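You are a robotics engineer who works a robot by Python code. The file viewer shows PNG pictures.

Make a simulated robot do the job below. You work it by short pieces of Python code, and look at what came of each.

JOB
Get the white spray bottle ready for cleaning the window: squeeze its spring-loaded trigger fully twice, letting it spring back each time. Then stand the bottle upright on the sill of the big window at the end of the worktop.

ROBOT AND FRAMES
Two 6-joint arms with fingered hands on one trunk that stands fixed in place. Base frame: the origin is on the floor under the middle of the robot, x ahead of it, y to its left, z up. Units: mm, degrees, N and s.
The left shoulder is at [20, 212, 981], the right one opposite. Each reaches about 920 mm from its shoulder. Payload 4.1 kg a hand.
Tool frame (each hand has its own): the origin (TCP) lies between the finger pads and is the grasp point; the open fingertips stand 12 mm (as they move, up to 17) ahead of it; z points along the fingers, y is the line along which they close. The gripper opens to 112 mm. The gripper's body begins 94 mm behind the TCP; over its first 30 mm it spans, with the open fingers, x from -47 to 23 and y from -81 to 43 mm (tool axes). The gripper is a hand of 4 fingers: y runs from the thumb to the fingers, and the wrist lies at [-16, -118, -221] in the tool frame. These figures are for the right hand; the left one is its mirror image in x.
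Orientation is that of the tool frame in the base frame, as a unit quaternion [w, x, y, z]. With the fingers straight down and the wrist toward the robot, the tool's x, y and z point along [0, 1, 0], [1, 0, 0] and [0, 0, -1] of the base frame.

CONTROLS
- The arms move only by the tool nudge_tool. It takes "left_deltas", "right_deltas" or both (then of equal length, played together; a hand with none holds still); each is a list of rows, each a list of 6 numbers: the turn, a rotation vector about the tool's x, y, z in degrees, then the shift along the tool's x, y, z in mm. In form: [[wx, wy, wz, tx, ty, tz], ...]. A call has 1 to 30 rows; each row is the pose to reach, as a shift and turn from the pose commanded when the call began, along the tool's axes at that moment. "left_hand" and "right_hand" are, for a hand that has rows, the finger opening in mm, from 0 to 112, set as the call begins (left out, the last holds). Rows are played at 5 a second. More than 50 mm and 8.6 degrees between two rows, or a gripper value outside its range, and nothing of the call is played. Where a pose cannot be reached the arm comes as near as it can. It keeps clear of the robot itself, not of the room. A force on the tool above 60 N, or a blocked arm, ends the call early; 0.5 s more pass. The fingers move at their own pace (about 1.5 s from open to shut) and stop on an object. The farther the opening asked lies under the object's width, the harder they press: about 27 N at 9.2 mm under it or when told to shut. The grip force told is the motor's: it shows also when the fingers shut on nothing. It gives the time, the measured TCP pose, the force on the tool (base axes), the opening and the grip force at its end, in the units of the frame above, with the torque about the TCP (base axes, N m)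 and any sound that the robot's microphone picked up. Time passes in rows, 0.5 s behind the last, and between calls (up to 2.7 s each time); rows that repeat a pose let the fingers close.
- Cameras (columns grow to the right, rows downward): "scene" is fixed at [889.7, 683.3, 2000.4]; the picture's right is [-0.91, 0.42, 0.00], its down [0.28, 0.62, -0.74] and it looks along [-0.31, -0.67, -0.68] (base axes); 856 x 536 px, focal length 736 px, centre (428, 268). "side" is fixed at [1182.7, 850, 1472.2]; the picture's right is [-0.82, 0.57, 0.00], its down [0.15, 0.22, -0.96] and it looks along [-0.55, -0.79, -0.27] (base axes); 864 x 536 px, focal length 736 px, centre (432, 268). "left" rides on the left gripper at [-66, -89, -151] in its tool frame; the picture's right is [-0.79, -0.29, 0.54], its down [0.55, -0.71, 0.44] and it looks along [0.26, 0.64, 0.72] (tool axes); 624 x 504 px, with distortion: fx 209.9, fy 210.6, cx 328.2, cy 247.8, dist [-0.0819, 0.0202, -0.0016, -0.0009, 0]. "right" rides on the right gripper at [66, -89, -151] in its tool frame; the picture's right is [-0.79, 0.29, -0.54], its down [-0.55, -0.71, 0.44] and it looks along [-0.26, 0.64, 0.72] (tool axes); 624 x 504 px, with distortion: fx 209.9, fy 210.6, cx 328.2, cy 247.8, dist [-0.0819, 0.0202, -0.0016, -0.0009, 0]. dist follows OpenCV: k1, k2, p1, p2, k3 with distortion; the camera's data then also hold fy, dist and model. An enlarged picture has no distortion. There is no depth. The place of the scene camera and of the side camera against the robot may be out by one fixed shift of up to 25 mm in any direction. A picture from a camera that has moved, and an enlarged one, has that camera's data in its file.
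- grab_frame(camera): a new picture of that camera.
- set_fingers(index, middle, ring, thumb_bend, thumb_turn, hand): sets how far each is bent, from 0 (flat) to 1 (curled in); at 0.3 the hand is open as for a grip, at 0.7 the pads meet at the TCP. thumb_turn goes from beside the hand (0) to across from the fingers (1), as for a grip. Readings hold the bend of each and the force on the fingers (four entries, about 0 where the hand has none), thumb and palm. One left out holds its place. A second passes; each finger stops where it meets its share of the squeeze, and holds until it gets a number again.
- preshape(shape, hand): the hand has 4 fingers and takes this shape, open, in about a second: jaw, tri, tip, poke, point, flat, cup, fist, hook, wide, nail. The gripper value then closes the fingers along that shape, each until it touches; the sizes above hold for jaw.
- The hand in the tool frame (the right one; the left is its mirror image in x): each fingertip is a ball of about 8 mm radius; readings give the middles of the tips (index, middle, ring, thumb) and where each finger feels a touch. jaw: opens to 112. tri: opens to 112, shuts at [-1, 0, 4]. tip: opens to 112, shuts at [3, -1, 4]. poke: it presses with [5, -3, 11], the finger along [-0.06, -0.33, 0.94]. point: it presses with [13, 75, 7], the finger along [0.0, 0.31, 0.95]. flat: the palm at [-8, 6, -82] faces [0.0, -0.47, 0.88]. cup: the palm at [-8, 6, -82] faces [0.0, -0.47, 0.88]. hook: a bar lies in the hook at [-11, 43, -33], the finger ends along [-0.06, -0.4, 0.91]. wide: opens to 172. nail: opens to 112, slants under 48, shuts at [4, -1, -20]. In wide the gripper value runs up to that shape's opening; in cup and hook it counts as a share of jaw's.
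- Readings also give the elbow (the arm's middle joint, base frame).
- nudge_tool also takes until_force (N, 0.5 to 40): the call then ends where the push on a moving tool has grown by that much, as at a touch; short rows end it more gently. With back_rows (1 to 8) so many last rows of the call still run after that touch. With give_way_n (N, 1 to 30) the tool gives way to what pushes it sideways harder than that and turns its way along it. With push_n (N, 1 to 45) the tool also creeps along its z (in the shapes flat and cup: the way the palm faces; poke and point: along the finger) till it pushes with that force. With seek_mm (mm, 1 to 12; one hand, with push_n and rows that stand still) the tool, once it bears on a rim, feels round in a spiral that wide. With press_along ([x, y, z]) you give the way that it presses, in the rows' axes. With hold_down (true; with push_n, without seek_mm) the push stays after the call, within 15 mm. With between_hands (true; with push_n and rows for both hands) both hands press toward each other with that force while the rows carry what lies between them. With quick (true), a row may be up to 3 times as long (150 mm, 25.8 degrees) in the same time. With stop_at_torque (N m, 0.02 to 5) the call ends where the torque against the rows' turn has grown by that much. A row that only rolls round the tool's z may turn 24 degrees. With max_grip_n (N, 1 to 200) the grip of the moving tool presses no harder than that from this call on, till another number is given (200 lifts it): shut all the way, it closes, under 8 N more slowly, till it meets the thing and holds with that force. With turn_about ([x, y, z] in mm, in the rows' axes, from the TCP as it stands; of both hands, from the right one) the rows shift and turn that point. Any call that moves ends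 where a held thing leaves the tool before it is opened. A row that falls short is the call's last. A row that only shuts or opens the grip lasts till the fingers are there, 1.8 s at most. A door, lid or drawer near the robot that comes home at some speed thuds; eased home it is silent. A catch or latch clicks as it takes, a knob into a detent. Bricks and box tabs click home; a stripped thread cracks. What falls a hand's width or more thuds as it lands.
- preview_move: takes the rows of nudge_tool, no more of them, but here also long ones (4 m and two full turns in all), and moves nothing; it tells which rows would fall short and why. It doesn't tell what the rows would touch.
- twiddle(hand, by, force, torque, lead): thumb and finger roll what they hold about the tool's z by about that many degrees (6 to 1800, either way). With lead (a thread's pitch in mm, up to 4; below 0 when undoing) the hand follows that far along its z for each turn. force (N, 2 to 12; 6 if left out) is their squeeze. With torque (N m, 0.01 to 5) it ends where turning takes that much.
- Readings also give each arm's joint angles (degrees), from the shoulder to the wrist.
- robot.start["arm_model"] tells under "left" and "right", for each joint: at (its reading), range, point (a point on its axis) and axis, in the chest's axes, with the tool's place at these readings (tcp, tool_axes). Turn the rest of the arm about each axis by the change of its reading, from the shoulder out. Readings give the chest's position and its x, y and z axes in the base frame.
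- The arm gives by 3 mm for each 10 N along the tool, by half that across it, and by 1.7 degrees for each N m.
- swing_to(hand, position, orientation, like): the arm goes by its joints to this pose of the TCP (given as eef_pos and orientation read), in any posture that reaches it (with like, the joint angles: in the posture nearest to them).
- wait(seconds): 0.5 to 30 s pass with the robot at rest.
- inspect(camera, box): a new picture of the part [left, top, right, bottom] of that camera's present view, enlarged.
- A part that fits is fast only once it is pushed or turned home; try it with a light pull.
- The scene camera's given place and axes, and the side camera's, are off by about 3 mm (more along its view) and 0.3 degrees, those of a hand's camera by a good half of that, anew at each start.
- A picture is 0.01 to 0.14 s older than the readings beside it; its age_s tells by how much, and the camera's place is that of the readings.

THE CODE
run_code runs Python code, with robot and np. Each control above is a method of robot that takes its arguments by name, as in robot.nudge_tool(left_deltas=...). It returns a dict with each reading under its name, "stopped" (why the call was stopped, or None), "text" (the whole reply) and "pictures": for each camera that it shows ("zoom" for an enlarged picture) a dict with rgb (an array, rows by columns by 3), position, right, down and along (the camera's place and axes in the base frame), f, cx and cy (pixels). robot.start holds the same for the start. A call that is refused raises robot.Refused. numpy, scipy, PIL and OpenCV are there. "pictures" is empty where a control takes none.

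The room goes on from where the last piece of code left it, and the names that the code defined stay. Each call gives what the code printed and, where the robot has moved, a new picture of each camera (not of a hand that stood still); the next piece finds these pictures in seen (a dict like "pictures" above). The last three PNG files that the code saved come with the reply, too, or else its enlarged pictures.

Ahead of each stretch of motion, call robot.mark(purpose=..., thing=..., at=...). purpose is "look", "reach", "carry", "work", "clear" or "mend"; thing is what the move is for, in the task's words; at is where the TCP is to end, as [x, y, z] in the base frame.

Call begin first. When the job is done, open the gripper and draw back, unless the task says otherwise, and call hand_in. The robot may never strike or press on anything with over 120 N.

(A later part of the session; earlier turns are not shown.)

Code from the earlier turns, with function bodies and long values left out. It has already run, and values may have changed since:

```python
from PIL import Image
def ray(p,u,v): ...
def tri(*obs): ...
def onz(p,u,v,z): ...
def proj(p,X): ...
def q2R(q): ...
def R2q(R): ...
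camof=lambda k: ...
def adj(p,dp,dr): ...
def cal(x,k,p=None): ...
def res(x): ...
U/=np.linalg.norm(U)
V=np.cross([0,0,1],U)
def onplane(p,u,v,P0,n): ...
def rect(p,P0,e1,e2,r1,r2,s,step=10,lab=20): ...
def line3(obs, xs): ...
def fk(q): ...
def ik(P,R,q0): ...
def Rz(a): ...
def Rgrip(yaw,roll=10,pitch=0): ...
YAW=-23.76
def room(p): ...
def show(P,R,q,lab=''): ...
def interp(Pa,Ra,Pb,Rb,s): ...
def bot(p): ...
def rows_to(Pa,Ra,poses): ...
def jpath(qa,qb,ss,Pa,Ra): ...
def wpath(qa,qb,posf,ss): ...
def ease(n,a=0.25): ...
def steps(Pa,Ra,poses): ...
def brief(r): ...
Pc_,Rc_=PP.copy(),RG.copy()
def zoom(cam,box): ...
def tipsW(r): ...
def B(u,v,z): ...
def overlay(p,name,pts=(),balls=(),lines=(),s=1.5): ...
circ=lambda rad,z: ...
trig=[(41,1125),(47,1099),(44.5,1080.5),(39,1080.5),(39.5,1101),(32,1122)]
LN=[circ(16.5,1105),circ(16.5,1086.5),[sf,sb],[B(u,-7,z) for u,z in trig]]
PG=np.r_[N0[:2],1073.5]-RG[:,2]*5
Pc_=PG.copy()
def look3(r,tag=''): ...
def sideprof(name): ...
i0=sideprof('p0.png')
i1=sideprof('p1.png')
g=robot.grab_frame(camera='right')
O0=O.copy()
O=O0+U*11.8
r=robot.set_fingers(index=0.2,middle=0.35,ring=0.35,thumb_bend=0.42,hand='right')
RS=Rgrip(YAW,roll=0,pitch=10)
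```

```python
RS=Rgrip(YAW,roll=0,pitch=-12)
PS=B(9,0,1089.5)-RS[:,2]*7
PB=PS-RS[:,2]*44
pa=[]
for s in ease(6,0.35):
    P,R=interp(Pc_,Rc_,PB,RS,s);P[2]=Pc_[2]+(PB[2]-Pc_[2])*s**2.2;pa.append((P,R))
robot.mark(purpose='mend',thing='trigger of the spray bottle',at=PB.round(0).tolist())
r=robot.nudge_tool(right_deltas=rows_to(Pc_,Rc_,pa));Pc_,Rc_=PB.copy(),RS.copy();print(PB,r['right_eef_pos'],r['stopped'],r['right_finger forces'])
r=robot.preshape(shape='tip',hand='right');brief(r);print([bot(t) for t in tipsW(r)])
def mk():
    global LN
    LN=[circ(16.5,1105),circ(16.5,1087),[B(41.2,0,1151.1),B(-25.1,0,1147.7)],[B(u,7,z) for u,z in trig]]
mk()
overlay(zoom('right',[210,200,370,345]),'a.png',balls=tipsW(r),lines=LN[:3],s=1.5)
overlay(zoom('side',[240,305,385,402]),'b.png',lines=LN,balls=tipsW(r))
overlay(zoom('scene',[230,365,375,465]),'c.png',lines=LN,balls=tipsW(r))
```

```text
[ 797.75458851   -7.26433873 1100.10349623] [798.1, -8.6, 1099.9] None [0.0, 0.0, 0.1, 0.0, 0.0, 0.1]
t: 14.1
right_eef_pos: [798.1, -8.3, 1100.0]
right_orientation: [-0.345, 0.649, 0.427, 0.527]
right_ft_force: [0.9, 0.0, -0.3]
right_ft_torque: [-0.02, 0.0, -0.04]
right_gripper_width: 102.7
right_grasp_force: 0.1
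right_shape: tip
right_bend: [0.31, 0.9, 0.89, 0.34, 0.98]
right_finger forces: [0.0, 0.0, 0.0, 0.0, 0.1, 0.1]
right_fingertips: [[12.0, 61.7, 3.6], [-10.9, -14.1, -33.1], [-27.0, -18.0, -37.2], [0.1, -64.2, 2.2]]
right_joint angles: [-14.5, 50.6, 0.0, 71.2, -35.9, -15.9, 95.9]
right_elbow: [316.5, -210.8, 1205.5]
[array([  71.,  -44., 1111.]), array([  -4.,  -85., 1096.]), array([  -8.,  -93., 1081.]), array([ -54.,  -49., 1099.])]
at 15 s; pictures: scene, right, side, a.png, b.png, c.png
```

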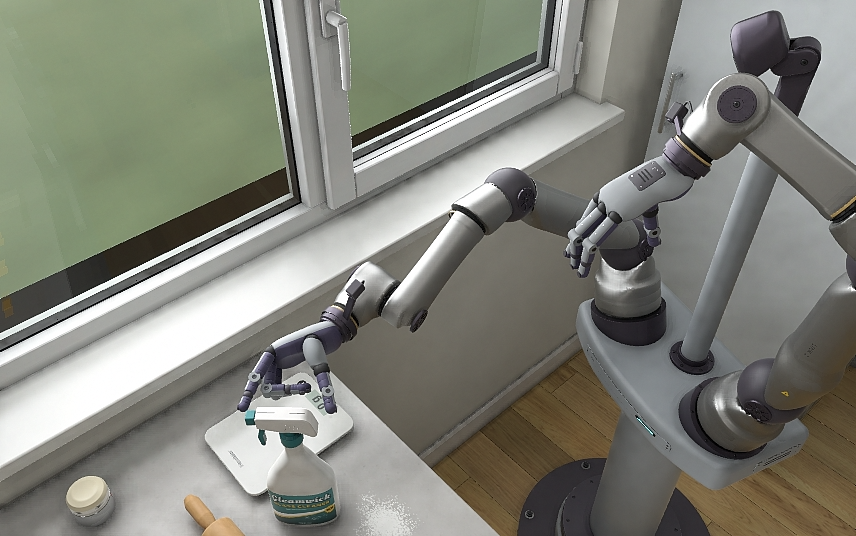

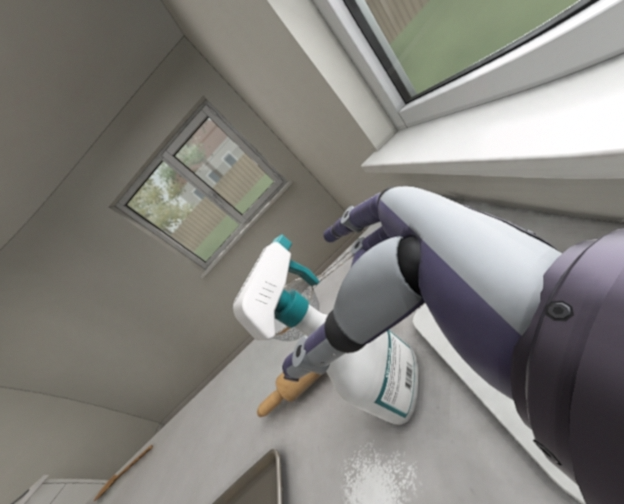

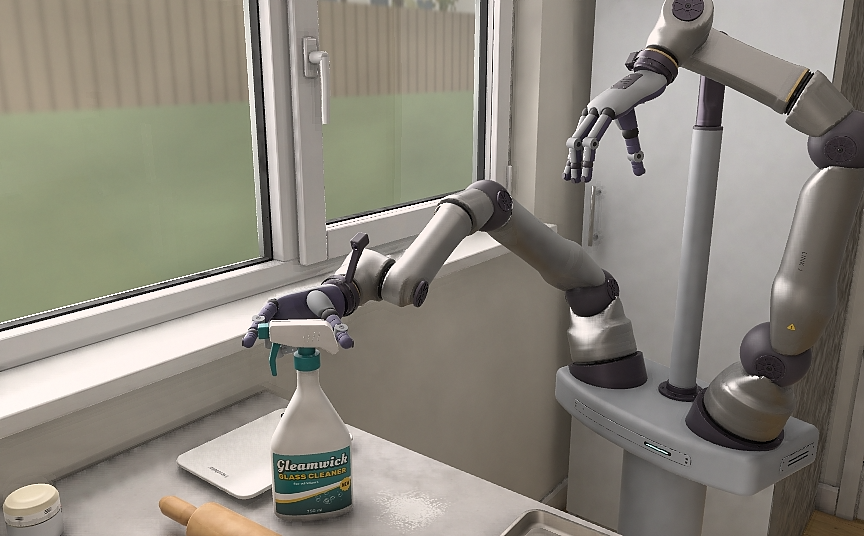

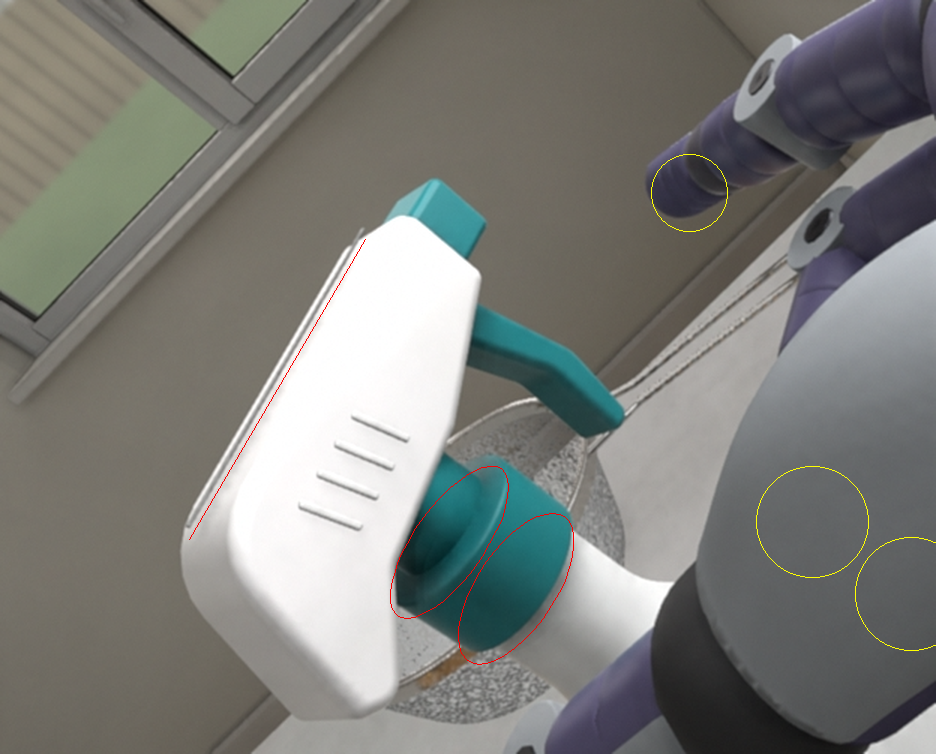

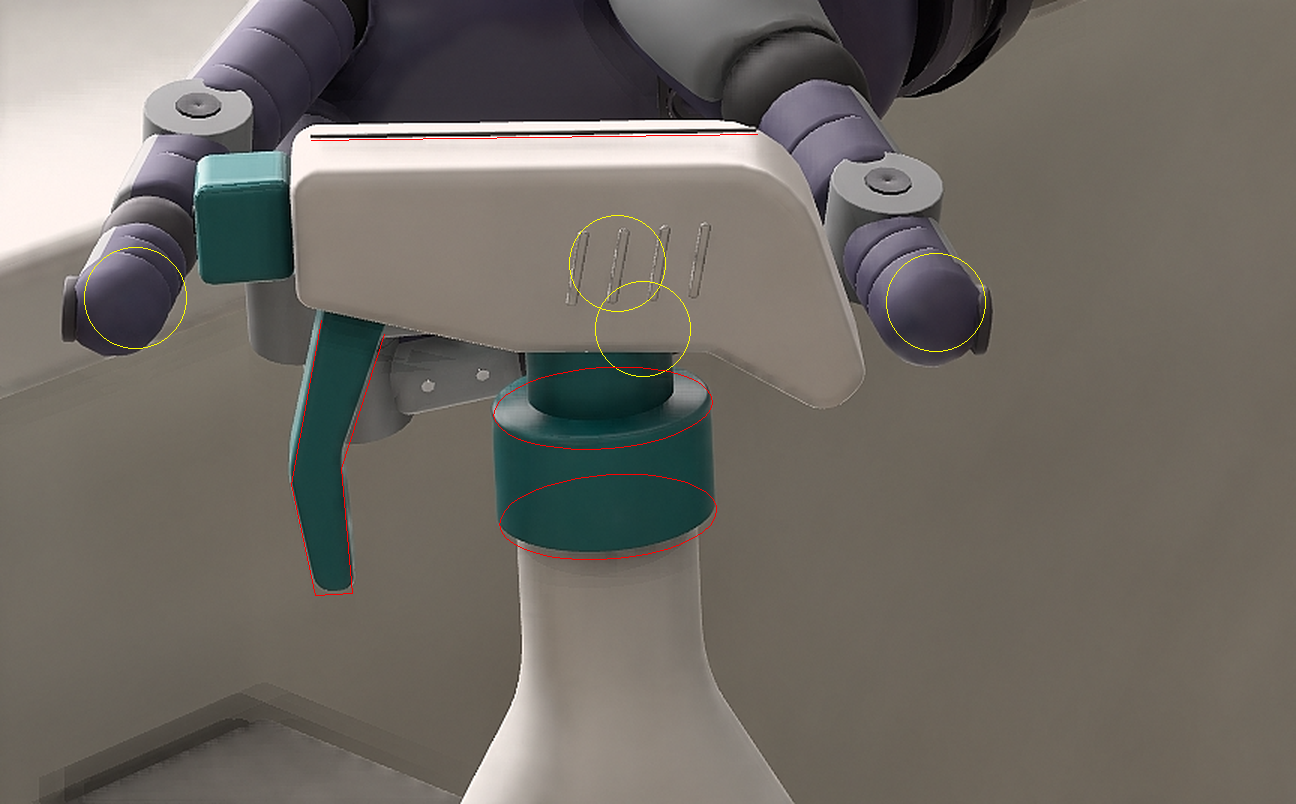

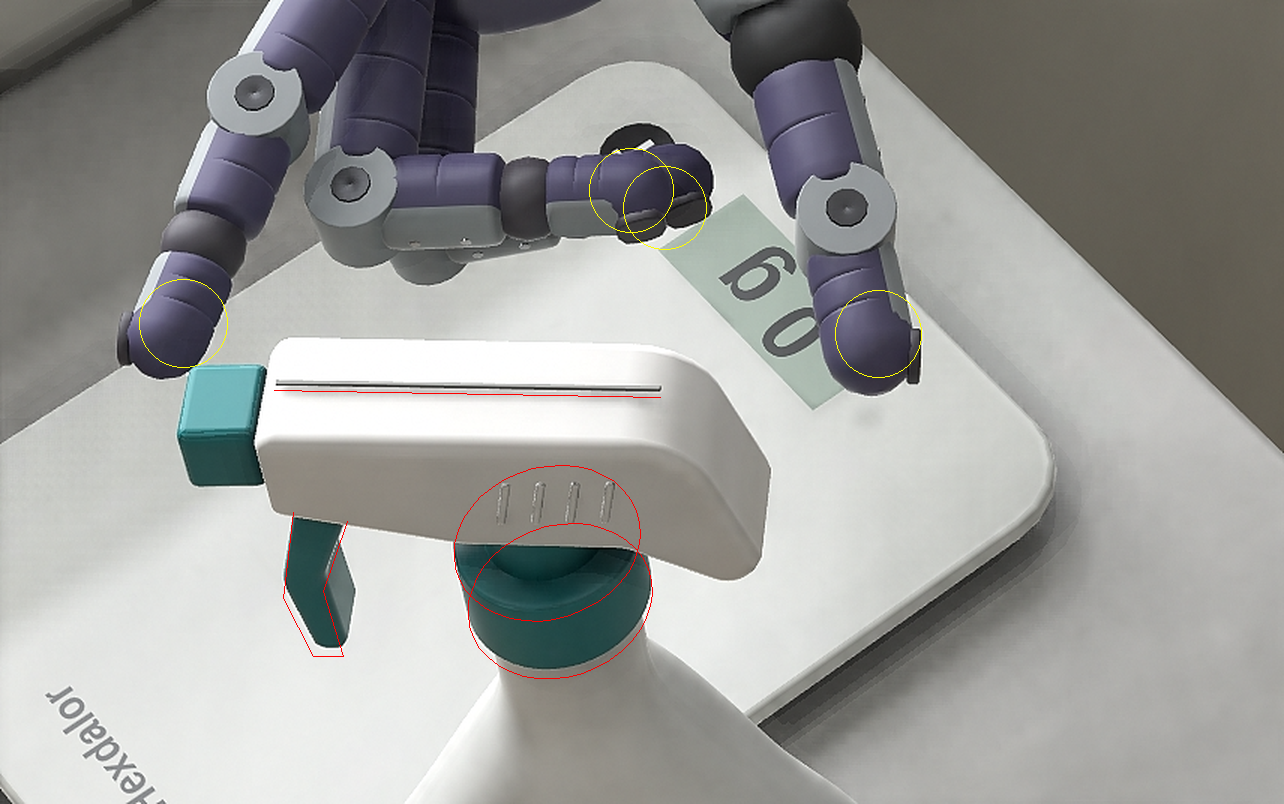

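```python
Ocam=O-V*2
O=O-V*4.3-U*1
RS=Rgrip(YAW,roll=-7,pitch=-12)
PS=B(9,0,1085)-RS[:,2]*6
robot.mark(purpose='reach',thing='trigger of the spray bottle',at=PS.round(0).tolist())
pa=[]
for s in ease(6,0.35):
    P,_=interp(Pc_,Rc_,PS,RS,s);_,R=interp(Pc_,Rc_,PS,RS,min(1,s*1.4));P[2]=Pc_[2]+(PS[2]-Pc_[2])*(1-(1-s)**1.6);pa.append((P,R))
r=robot.nudge_tool(right_deltas=rows_to(Pc_,Rc_,pa),right_hand=96);Pc_,Rc_=PS.copy(),RS.copy();print(PS);brief(r)
def botf(p):d=np.array(p)-O;return np.array([d@U,d@V,d[2]]).round(1).tolist()
print([botf(t) for t in tipsW(r)])
def sideprof(name=None):
    p=zoom('side',[240,310,365,390]);return rect(p,Ocam,U,[0,0,1],(-60,80),(1060,1160),6.5)
prof0=sideprof();prof0.save('a.png')
overlay(zoom('scene',[230,385,365,470]),'b.png',balls=tipsW(r))
overlay(zoom('left',[285,150,345,210]),'c.png',s=1.5)
```

```text
[ 812.84132368   29.48895943 1086.24747014]
t: 16.7
right_eef_pos: [813.6, 31.1, 1085.3]
right_orientation: [-0.376, 0.674, 0.384, 0.506]
right_ft_force: [0.7, -0.4, 0.3]
right_ft_torque: [-0.03, 0.0, 0.0]
right_gripper_width: 97.2
right_grasp_force: 0.1
right_shape: tip
right_bend: [0.36, 0.91, 0.94, 0.35, 0.98]
right_finger forces: [0.1, 0.0, 0.0, 0.0, 0.1, 0.1]
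right_fingertips: [[10.6, 55.4, 4.7], [-10.5, -15.3, -35.1], [-26.9, -20.6, -45.3], [-0.1, -56.9, 4.3]]
right_joint angles: [-17.7, 55.9, 0.0, 62.6, -35.7, -7.6, 102.8]
right_elbow: [333.4, -177.7, 1182.3]
right joints allow a turn about the tool's z of: [0.0, -70.0]
[[65.3, 1.3, 1088.1], [-7.4, -40.2, 1084.1], [-14.6, -53.4, 1070.9], [-47.5, 1.5, 1091.1]]
at 17 s; pictures: scene, right, side, a.png, b.png, c.png
```

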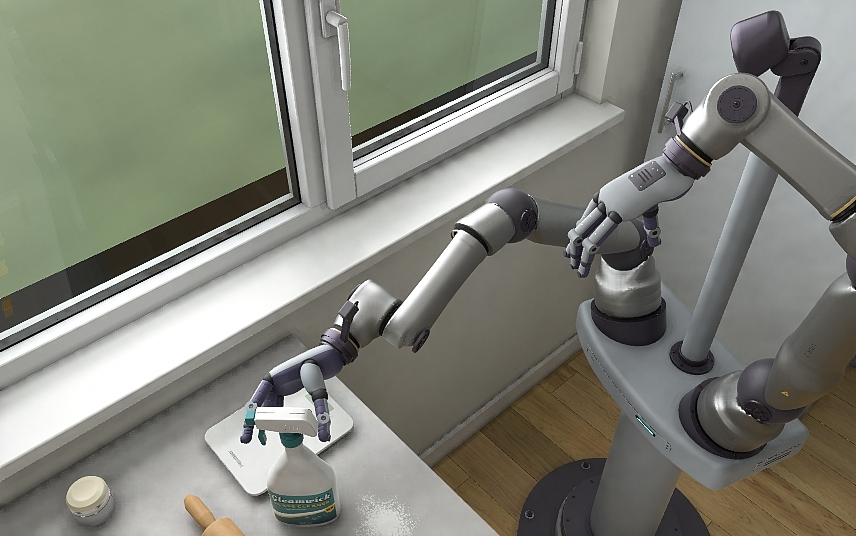

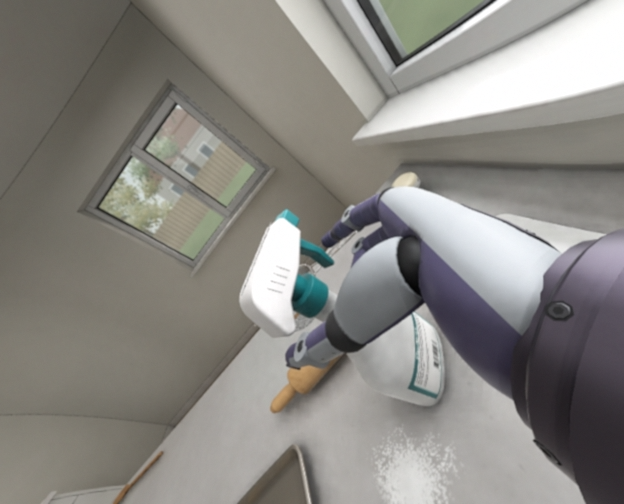

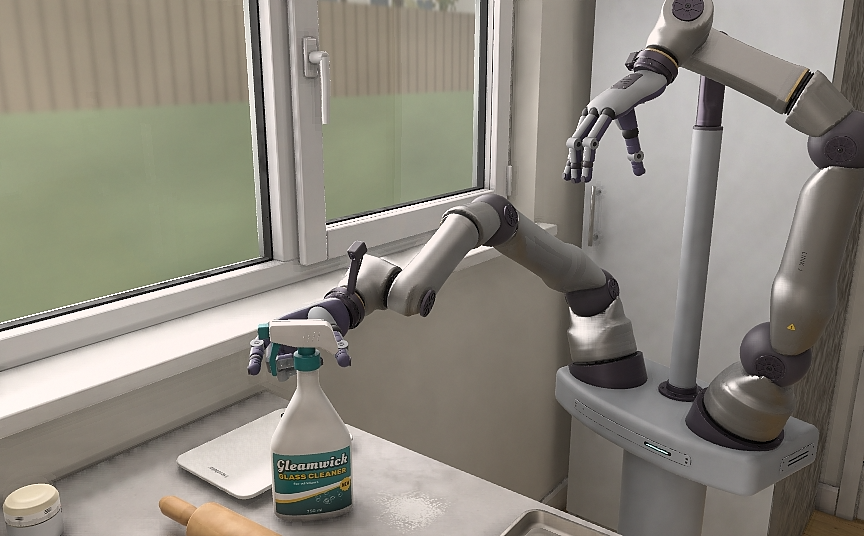

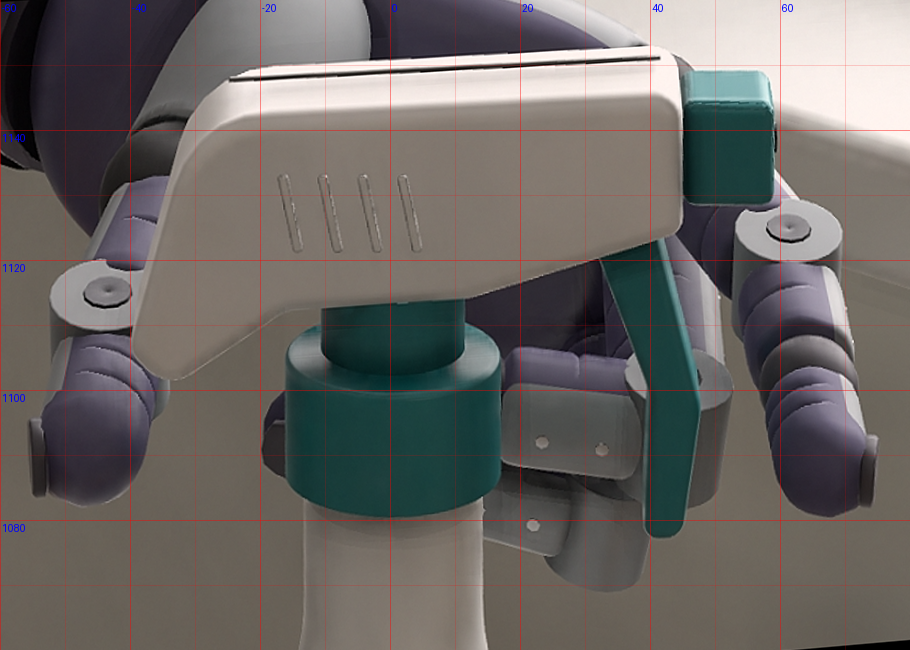

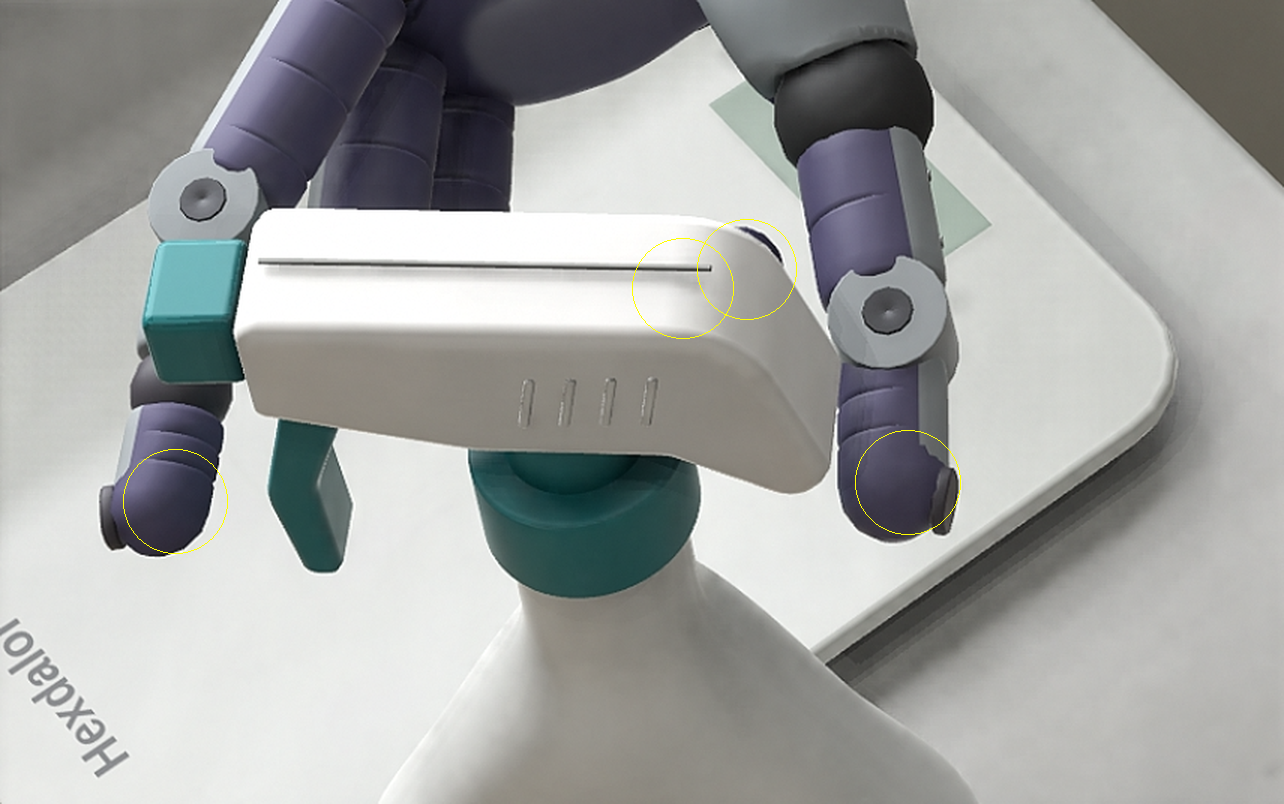

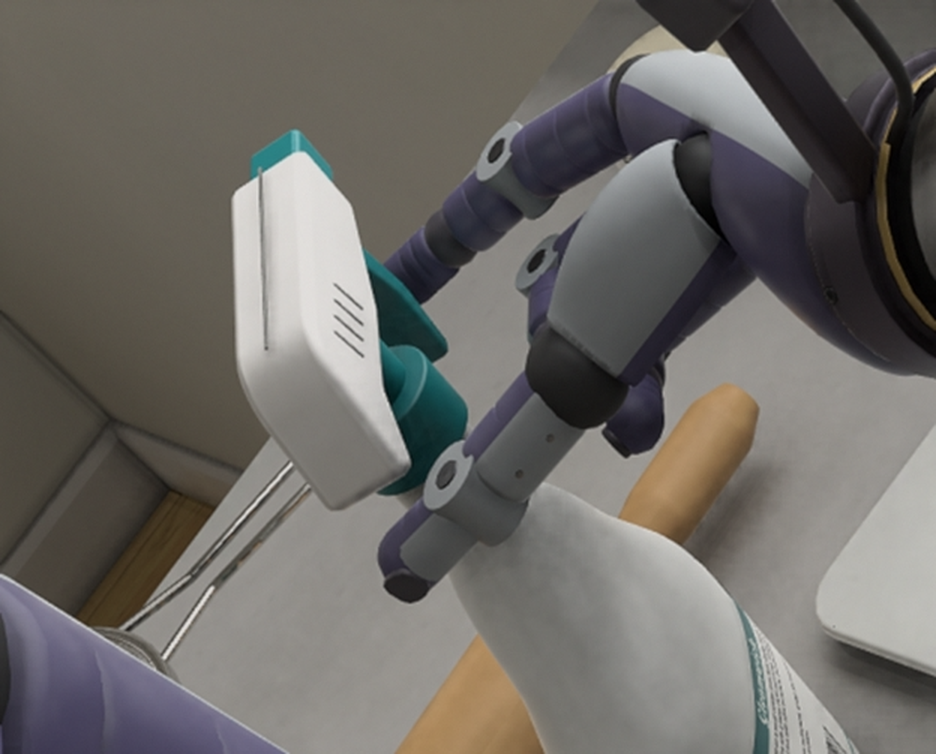

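```python
robot.mark(purpose='work',thing='trigger of the spray bottle',at=PS.round(0).tolist())
r=robot.nudge_tool(right_deltas=[[0]*6],right_hand=0);brief(r);print([botf(t) for t in tipsW(r)])
prof1=sideprof();Image.fromarray(np.hstack([np.array(prof0),np.array(prof1)])).save('a.png')
overlay(zoom('scene',[230,385,365,470]),'b.png',balls=tipsW(r))
overlay(zoom('right',[230,200,370,345]),'c.png',s=1.5)
```

```text
t: 20.0
right_eef_pos: [813.6, 31.2, 1084.9]
right_orientation: [-0.376, 0.675, 0.384, 0.506]
right_ft_force: [-0.9, 1.2, 0.5]
right_mean force: [-0.01, 0.01, -0.02]
right_ft_torque: [0.09, 0.12, 0.03]
right_gripper_width: 54.9
right_grasp_force: 27.0
right_shape: tip
right_bend: [0.5, 0.92, 0.95, 0.51, 1.0]
right_finger forces: [7.8, 0.0, 0.0, 0.0, 9.2, 0.0]
right_fingertips: [[8.9, 36.0, 4.5], [-10.7, -16.0, -36.8], [-26.9, -21.9, -49.0], [0.1, -32.8, 2.1]]
right_touch: [[9.9, 30.7, 4.0], -, -, [1.3, -27.4, 4.2]]
right_joint angles: [-17.7, 55.9, 0.0, 62.6, -35.6, -7.6, 102.8]
right_elbow: [333.4, -177.7, 1182.3]
right joints allow a turn about the tool's z of: [0.0, -70.0]
[[45.8, 1.3, 1088.3], [-8.2, -41.8, 1084.0], [-16.0, -56.9, 1071.4], [-23.5, -1.1, 1088.5]]
at 20 s; pictures: scene, right, side, a.png, b.png, c.png
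```

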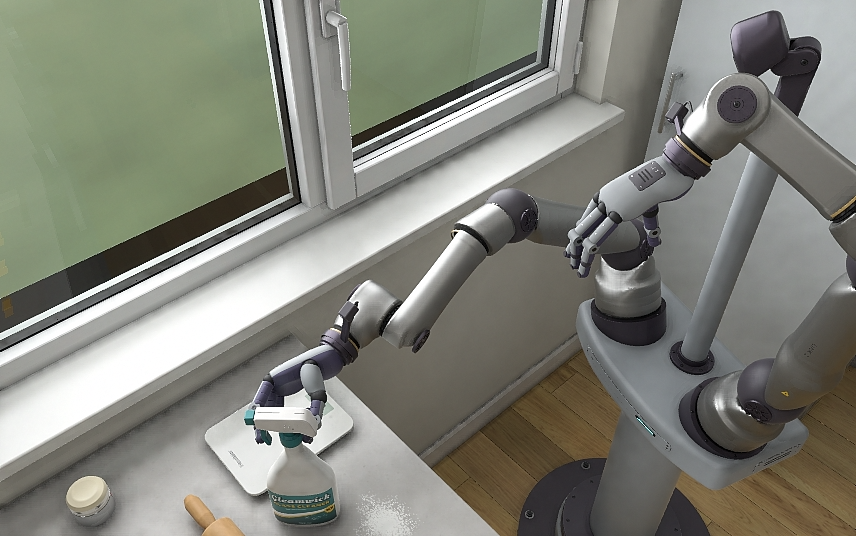

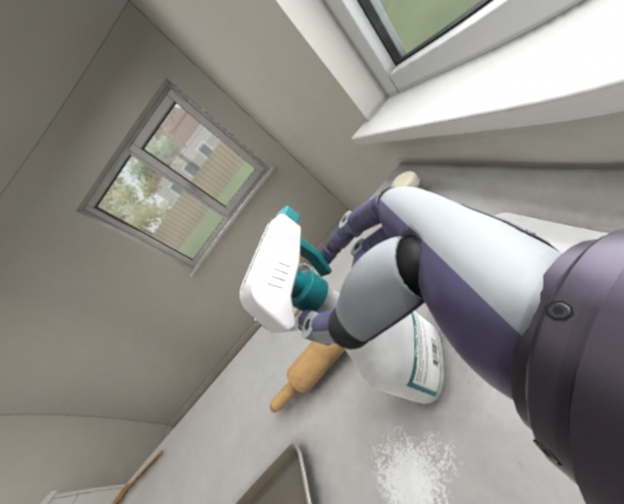

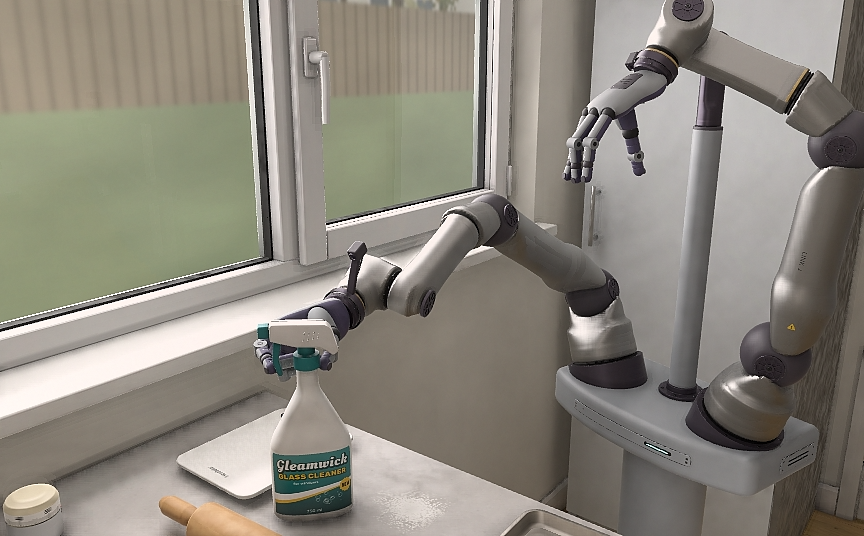

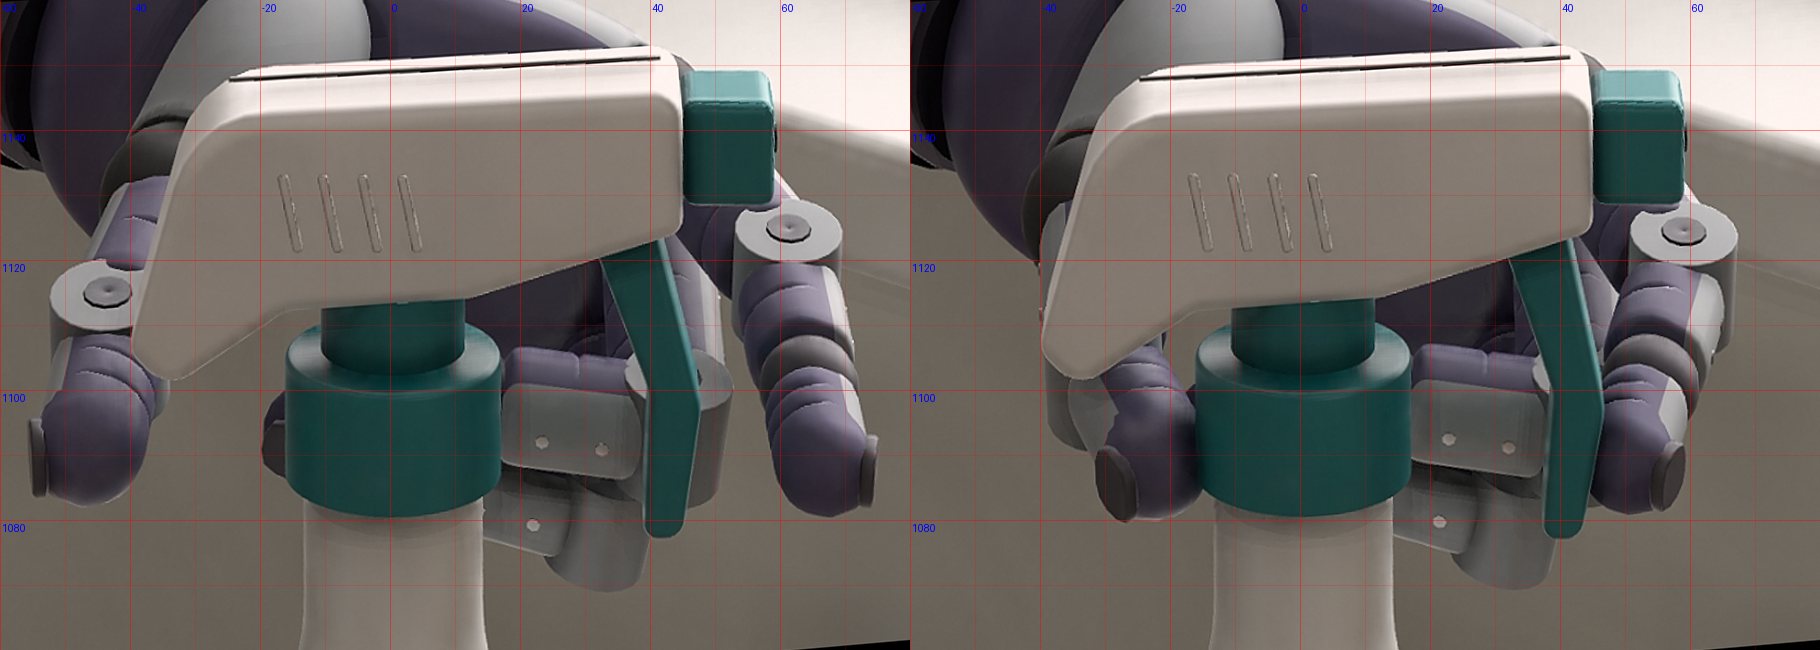

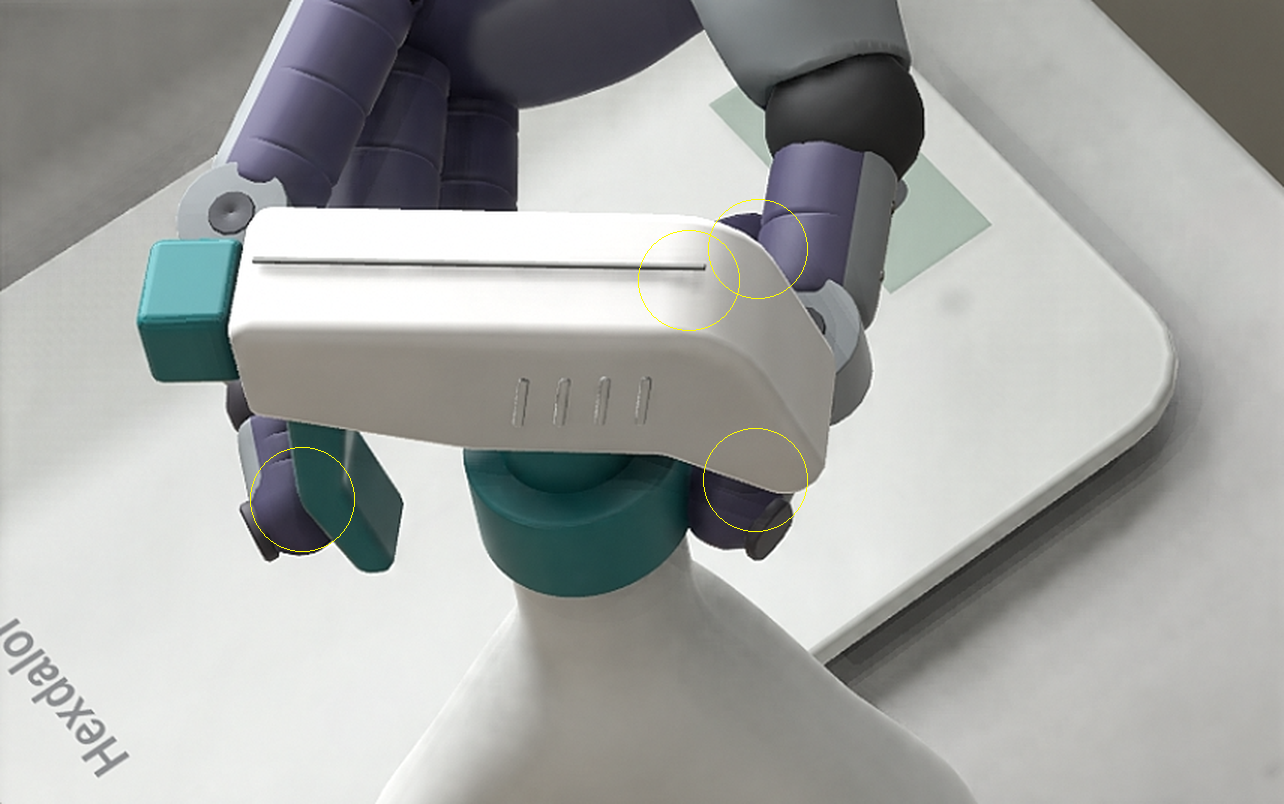

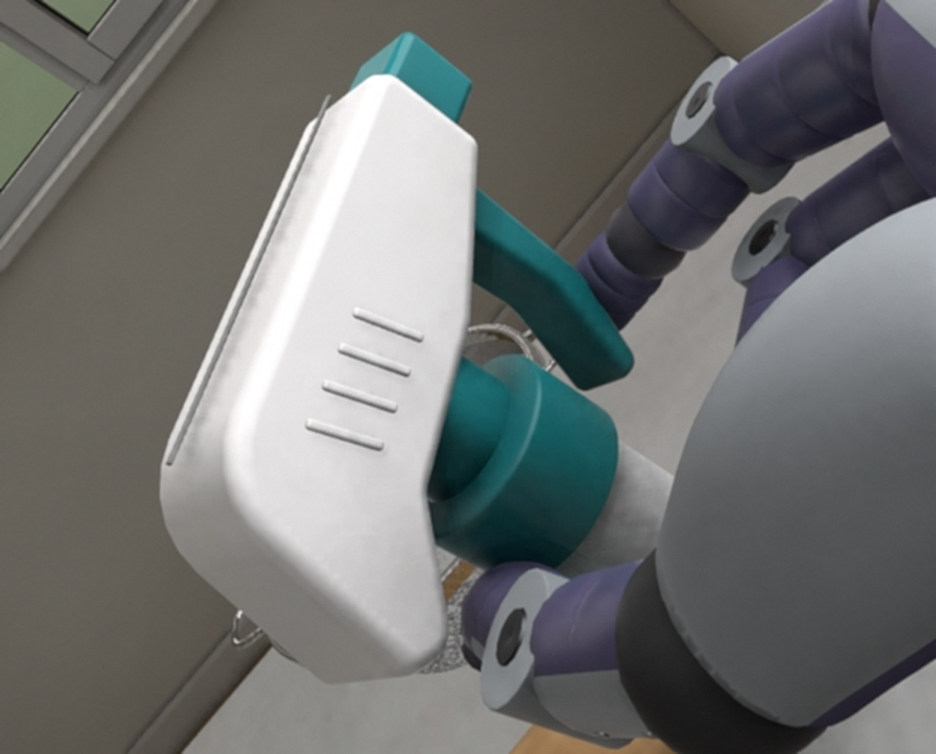

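```python
r=robot.wait(seconds=1.0);brief(r);print([botf(t) for t in tipsW(r)])
prof1=sideprof();Image.fromarray(np.hstack([np.array(prof0),np.array(prof1)])).save('a.png')
overlay(zoom('scene',[230,385,365,470]),'b.png',balls=tipsW(r))
```

```text
t: 21.1
right_eef_pos: [812.7, 31.6, 1083.9]
right_orientation: [-0.379, 0.676, 0.381, 0.503]
right_ft_force: [-1.2, 1.0, 0.5]
right_mean force: [-1.37, 1.04, 0.01]
right_ft_torque: [0.09, 0.36, -0.03]
right_gripper_width: 42.3
right_grasp_force: 27.8
right_shape: tip
right_bend: [0.54, 1.0, 1.0, 0.56, 1.0]
right_finger forces: [25.2, 0.1, 0.0, 0.1, 24.7, 0.0]
right_fingertips: [[8.8, 30.3, 4.1], [-10.3, -20.5, -53.8], [-26.9, -25.1, -62.2], [0.6, -26.8, 3.7]]
right_touch: [[10.3, 26.2, 4.5], -, -, [2.3, -22.1, 3.2]]
right_joint angles: [-17.7, 55.8, 0.0, 62.9, -36.1, -7.2, 103.7]
right_elbow: [337.5, -181.4, 1183.0]
[[39.2, 1.1, 1087.7], [-13.5, -58.2, 1087.6], [-20.2, -69.7, 1073.8], [-18.5, 0.4, 1087.2]]
at 21 s; pictures: scene, right, side, a.png, b.png
```

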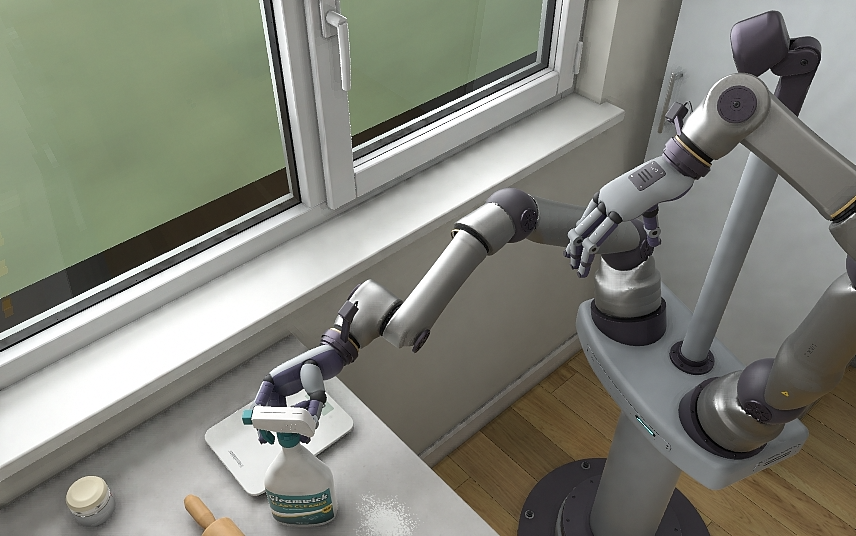

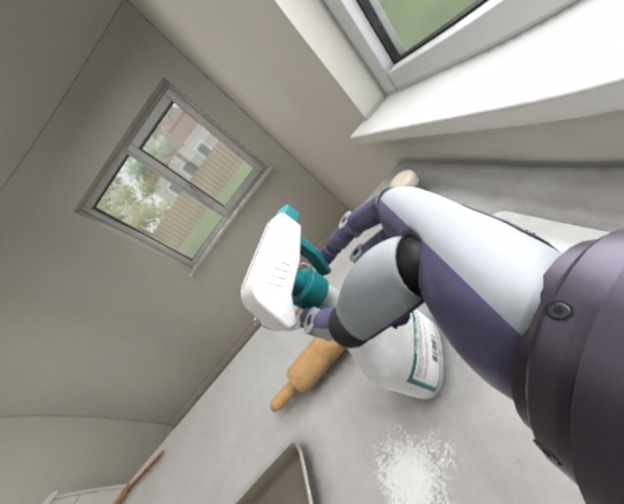

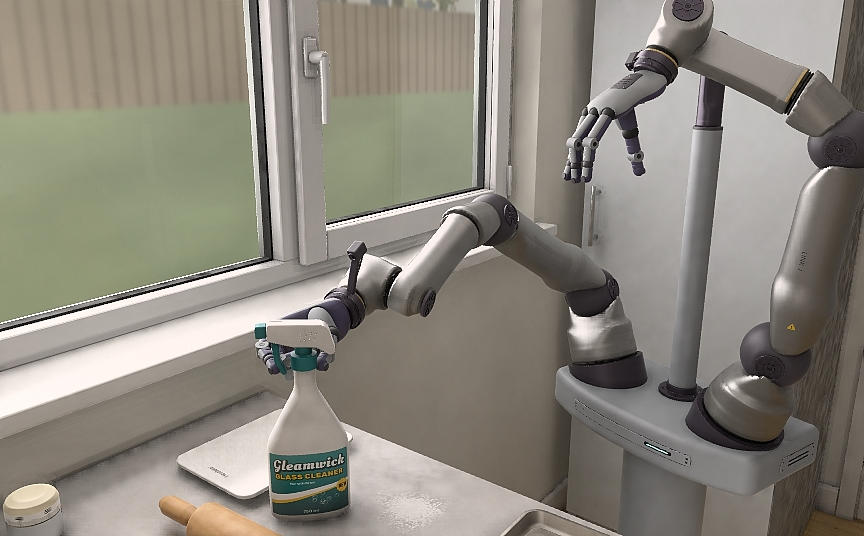

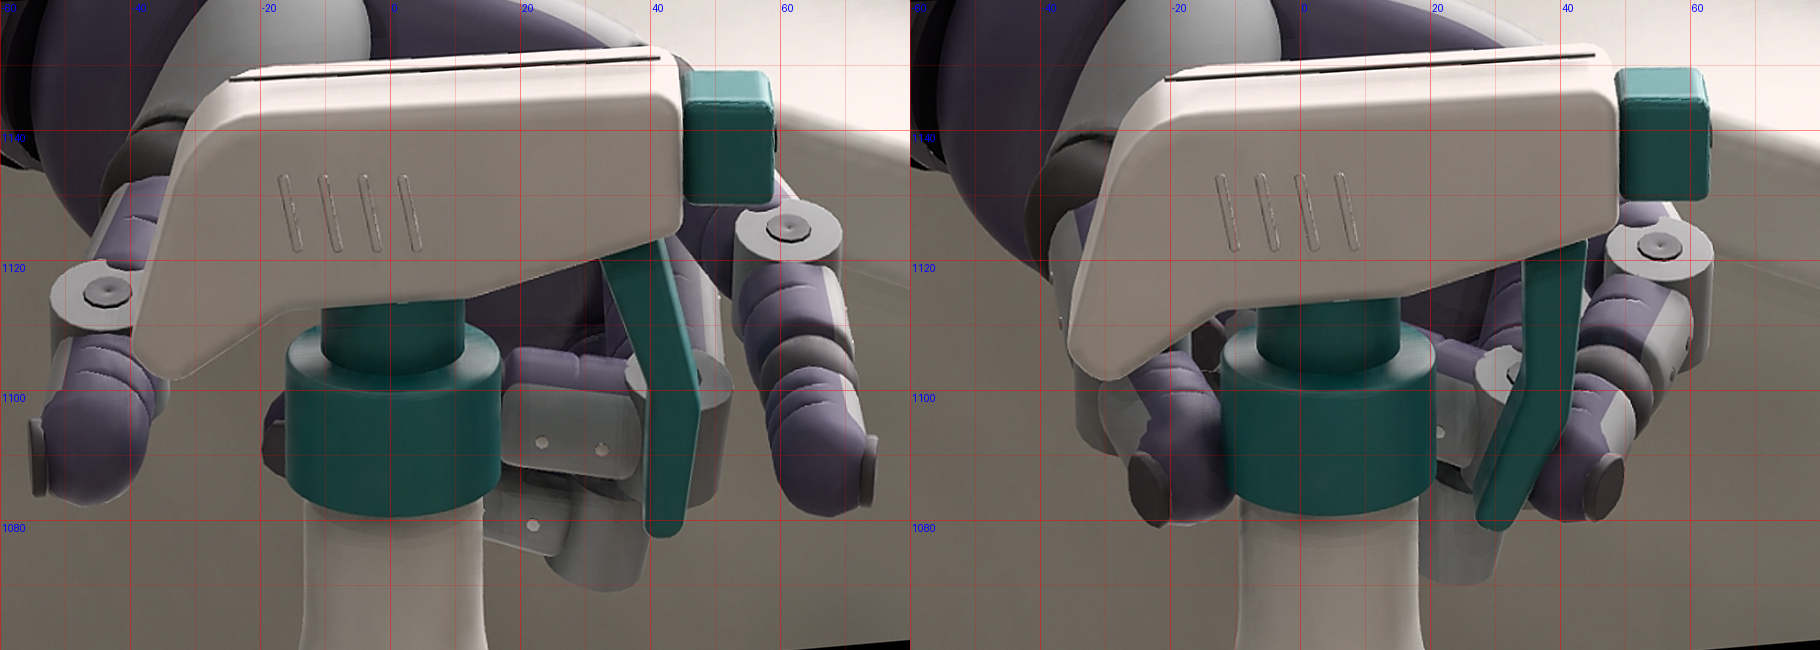

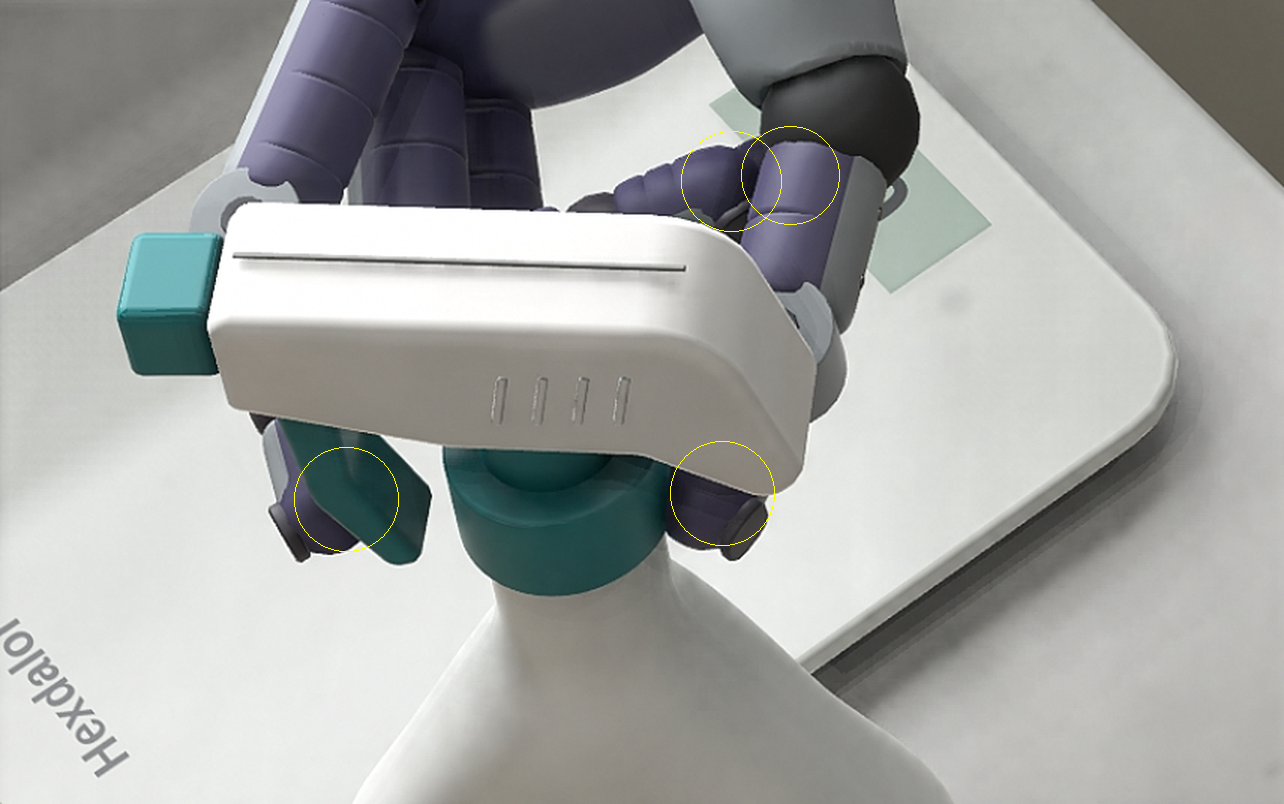

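```python
robot.mark(purpose='work',thing='trigger of the spray bottle',at=PS.round(0).tolist())
r=robot.nudge_tool(right_deltas=[[0]*6],right_hand=92);brief(r);print([botf(t) for t in tipsW(r)])
prof2=sideprof();Image.fromarray(np.hstack([np.array(prof0),np.array(prof2)])).save('a.png')
overlay(zoom('scene',[230,385,365,470]),'b.png',balls=tipsW(r))
```

```text
t: 22.8
right_eef_pos: [812.4, 30.8, 1085.3]
right_orientation: [-0.375, 0.674, 0.385, 0.506]
right_ft_force: [-1.1, 0.3, 0.0]
right_mean force: [0.24, -0.15, -1.05]
right_ft_torque: [0.0, -0.01, 0.0]
right_gripper_width: 90.8
right_grasp_force: 0.0
right_shape: tip
right_bend: [0.37, 0.91, 0.94, 0.37, 0.98]
right_finger forces: [0.1, 0.0, 0.0, 0.0, 0.0, 0.1]
right_fingertips: [[10.9, 52.7, 4.1], [-10.7, -15.5, -36.1], [-26.4, -21.0, -45.1], [0.0, -55.6, 3.4]]
right_joint angles: [-17.7, 55.9, 0.0, 62.6, -35.6, -7.6, 102.7]
right_elbow: [332.6, -180.6, 1182.5]
right joints allow a turn about the tool's z of: [0.0, -70.0]
[[61.7, 0.1, 1088.9], [-8.6, -42.0, 1084.1], [-15.9, -53.9, 1071.4], [-47.1, -0.2, 1091.0]]
at 23 s; pictures: scene, right, side, a.png, b.png
```

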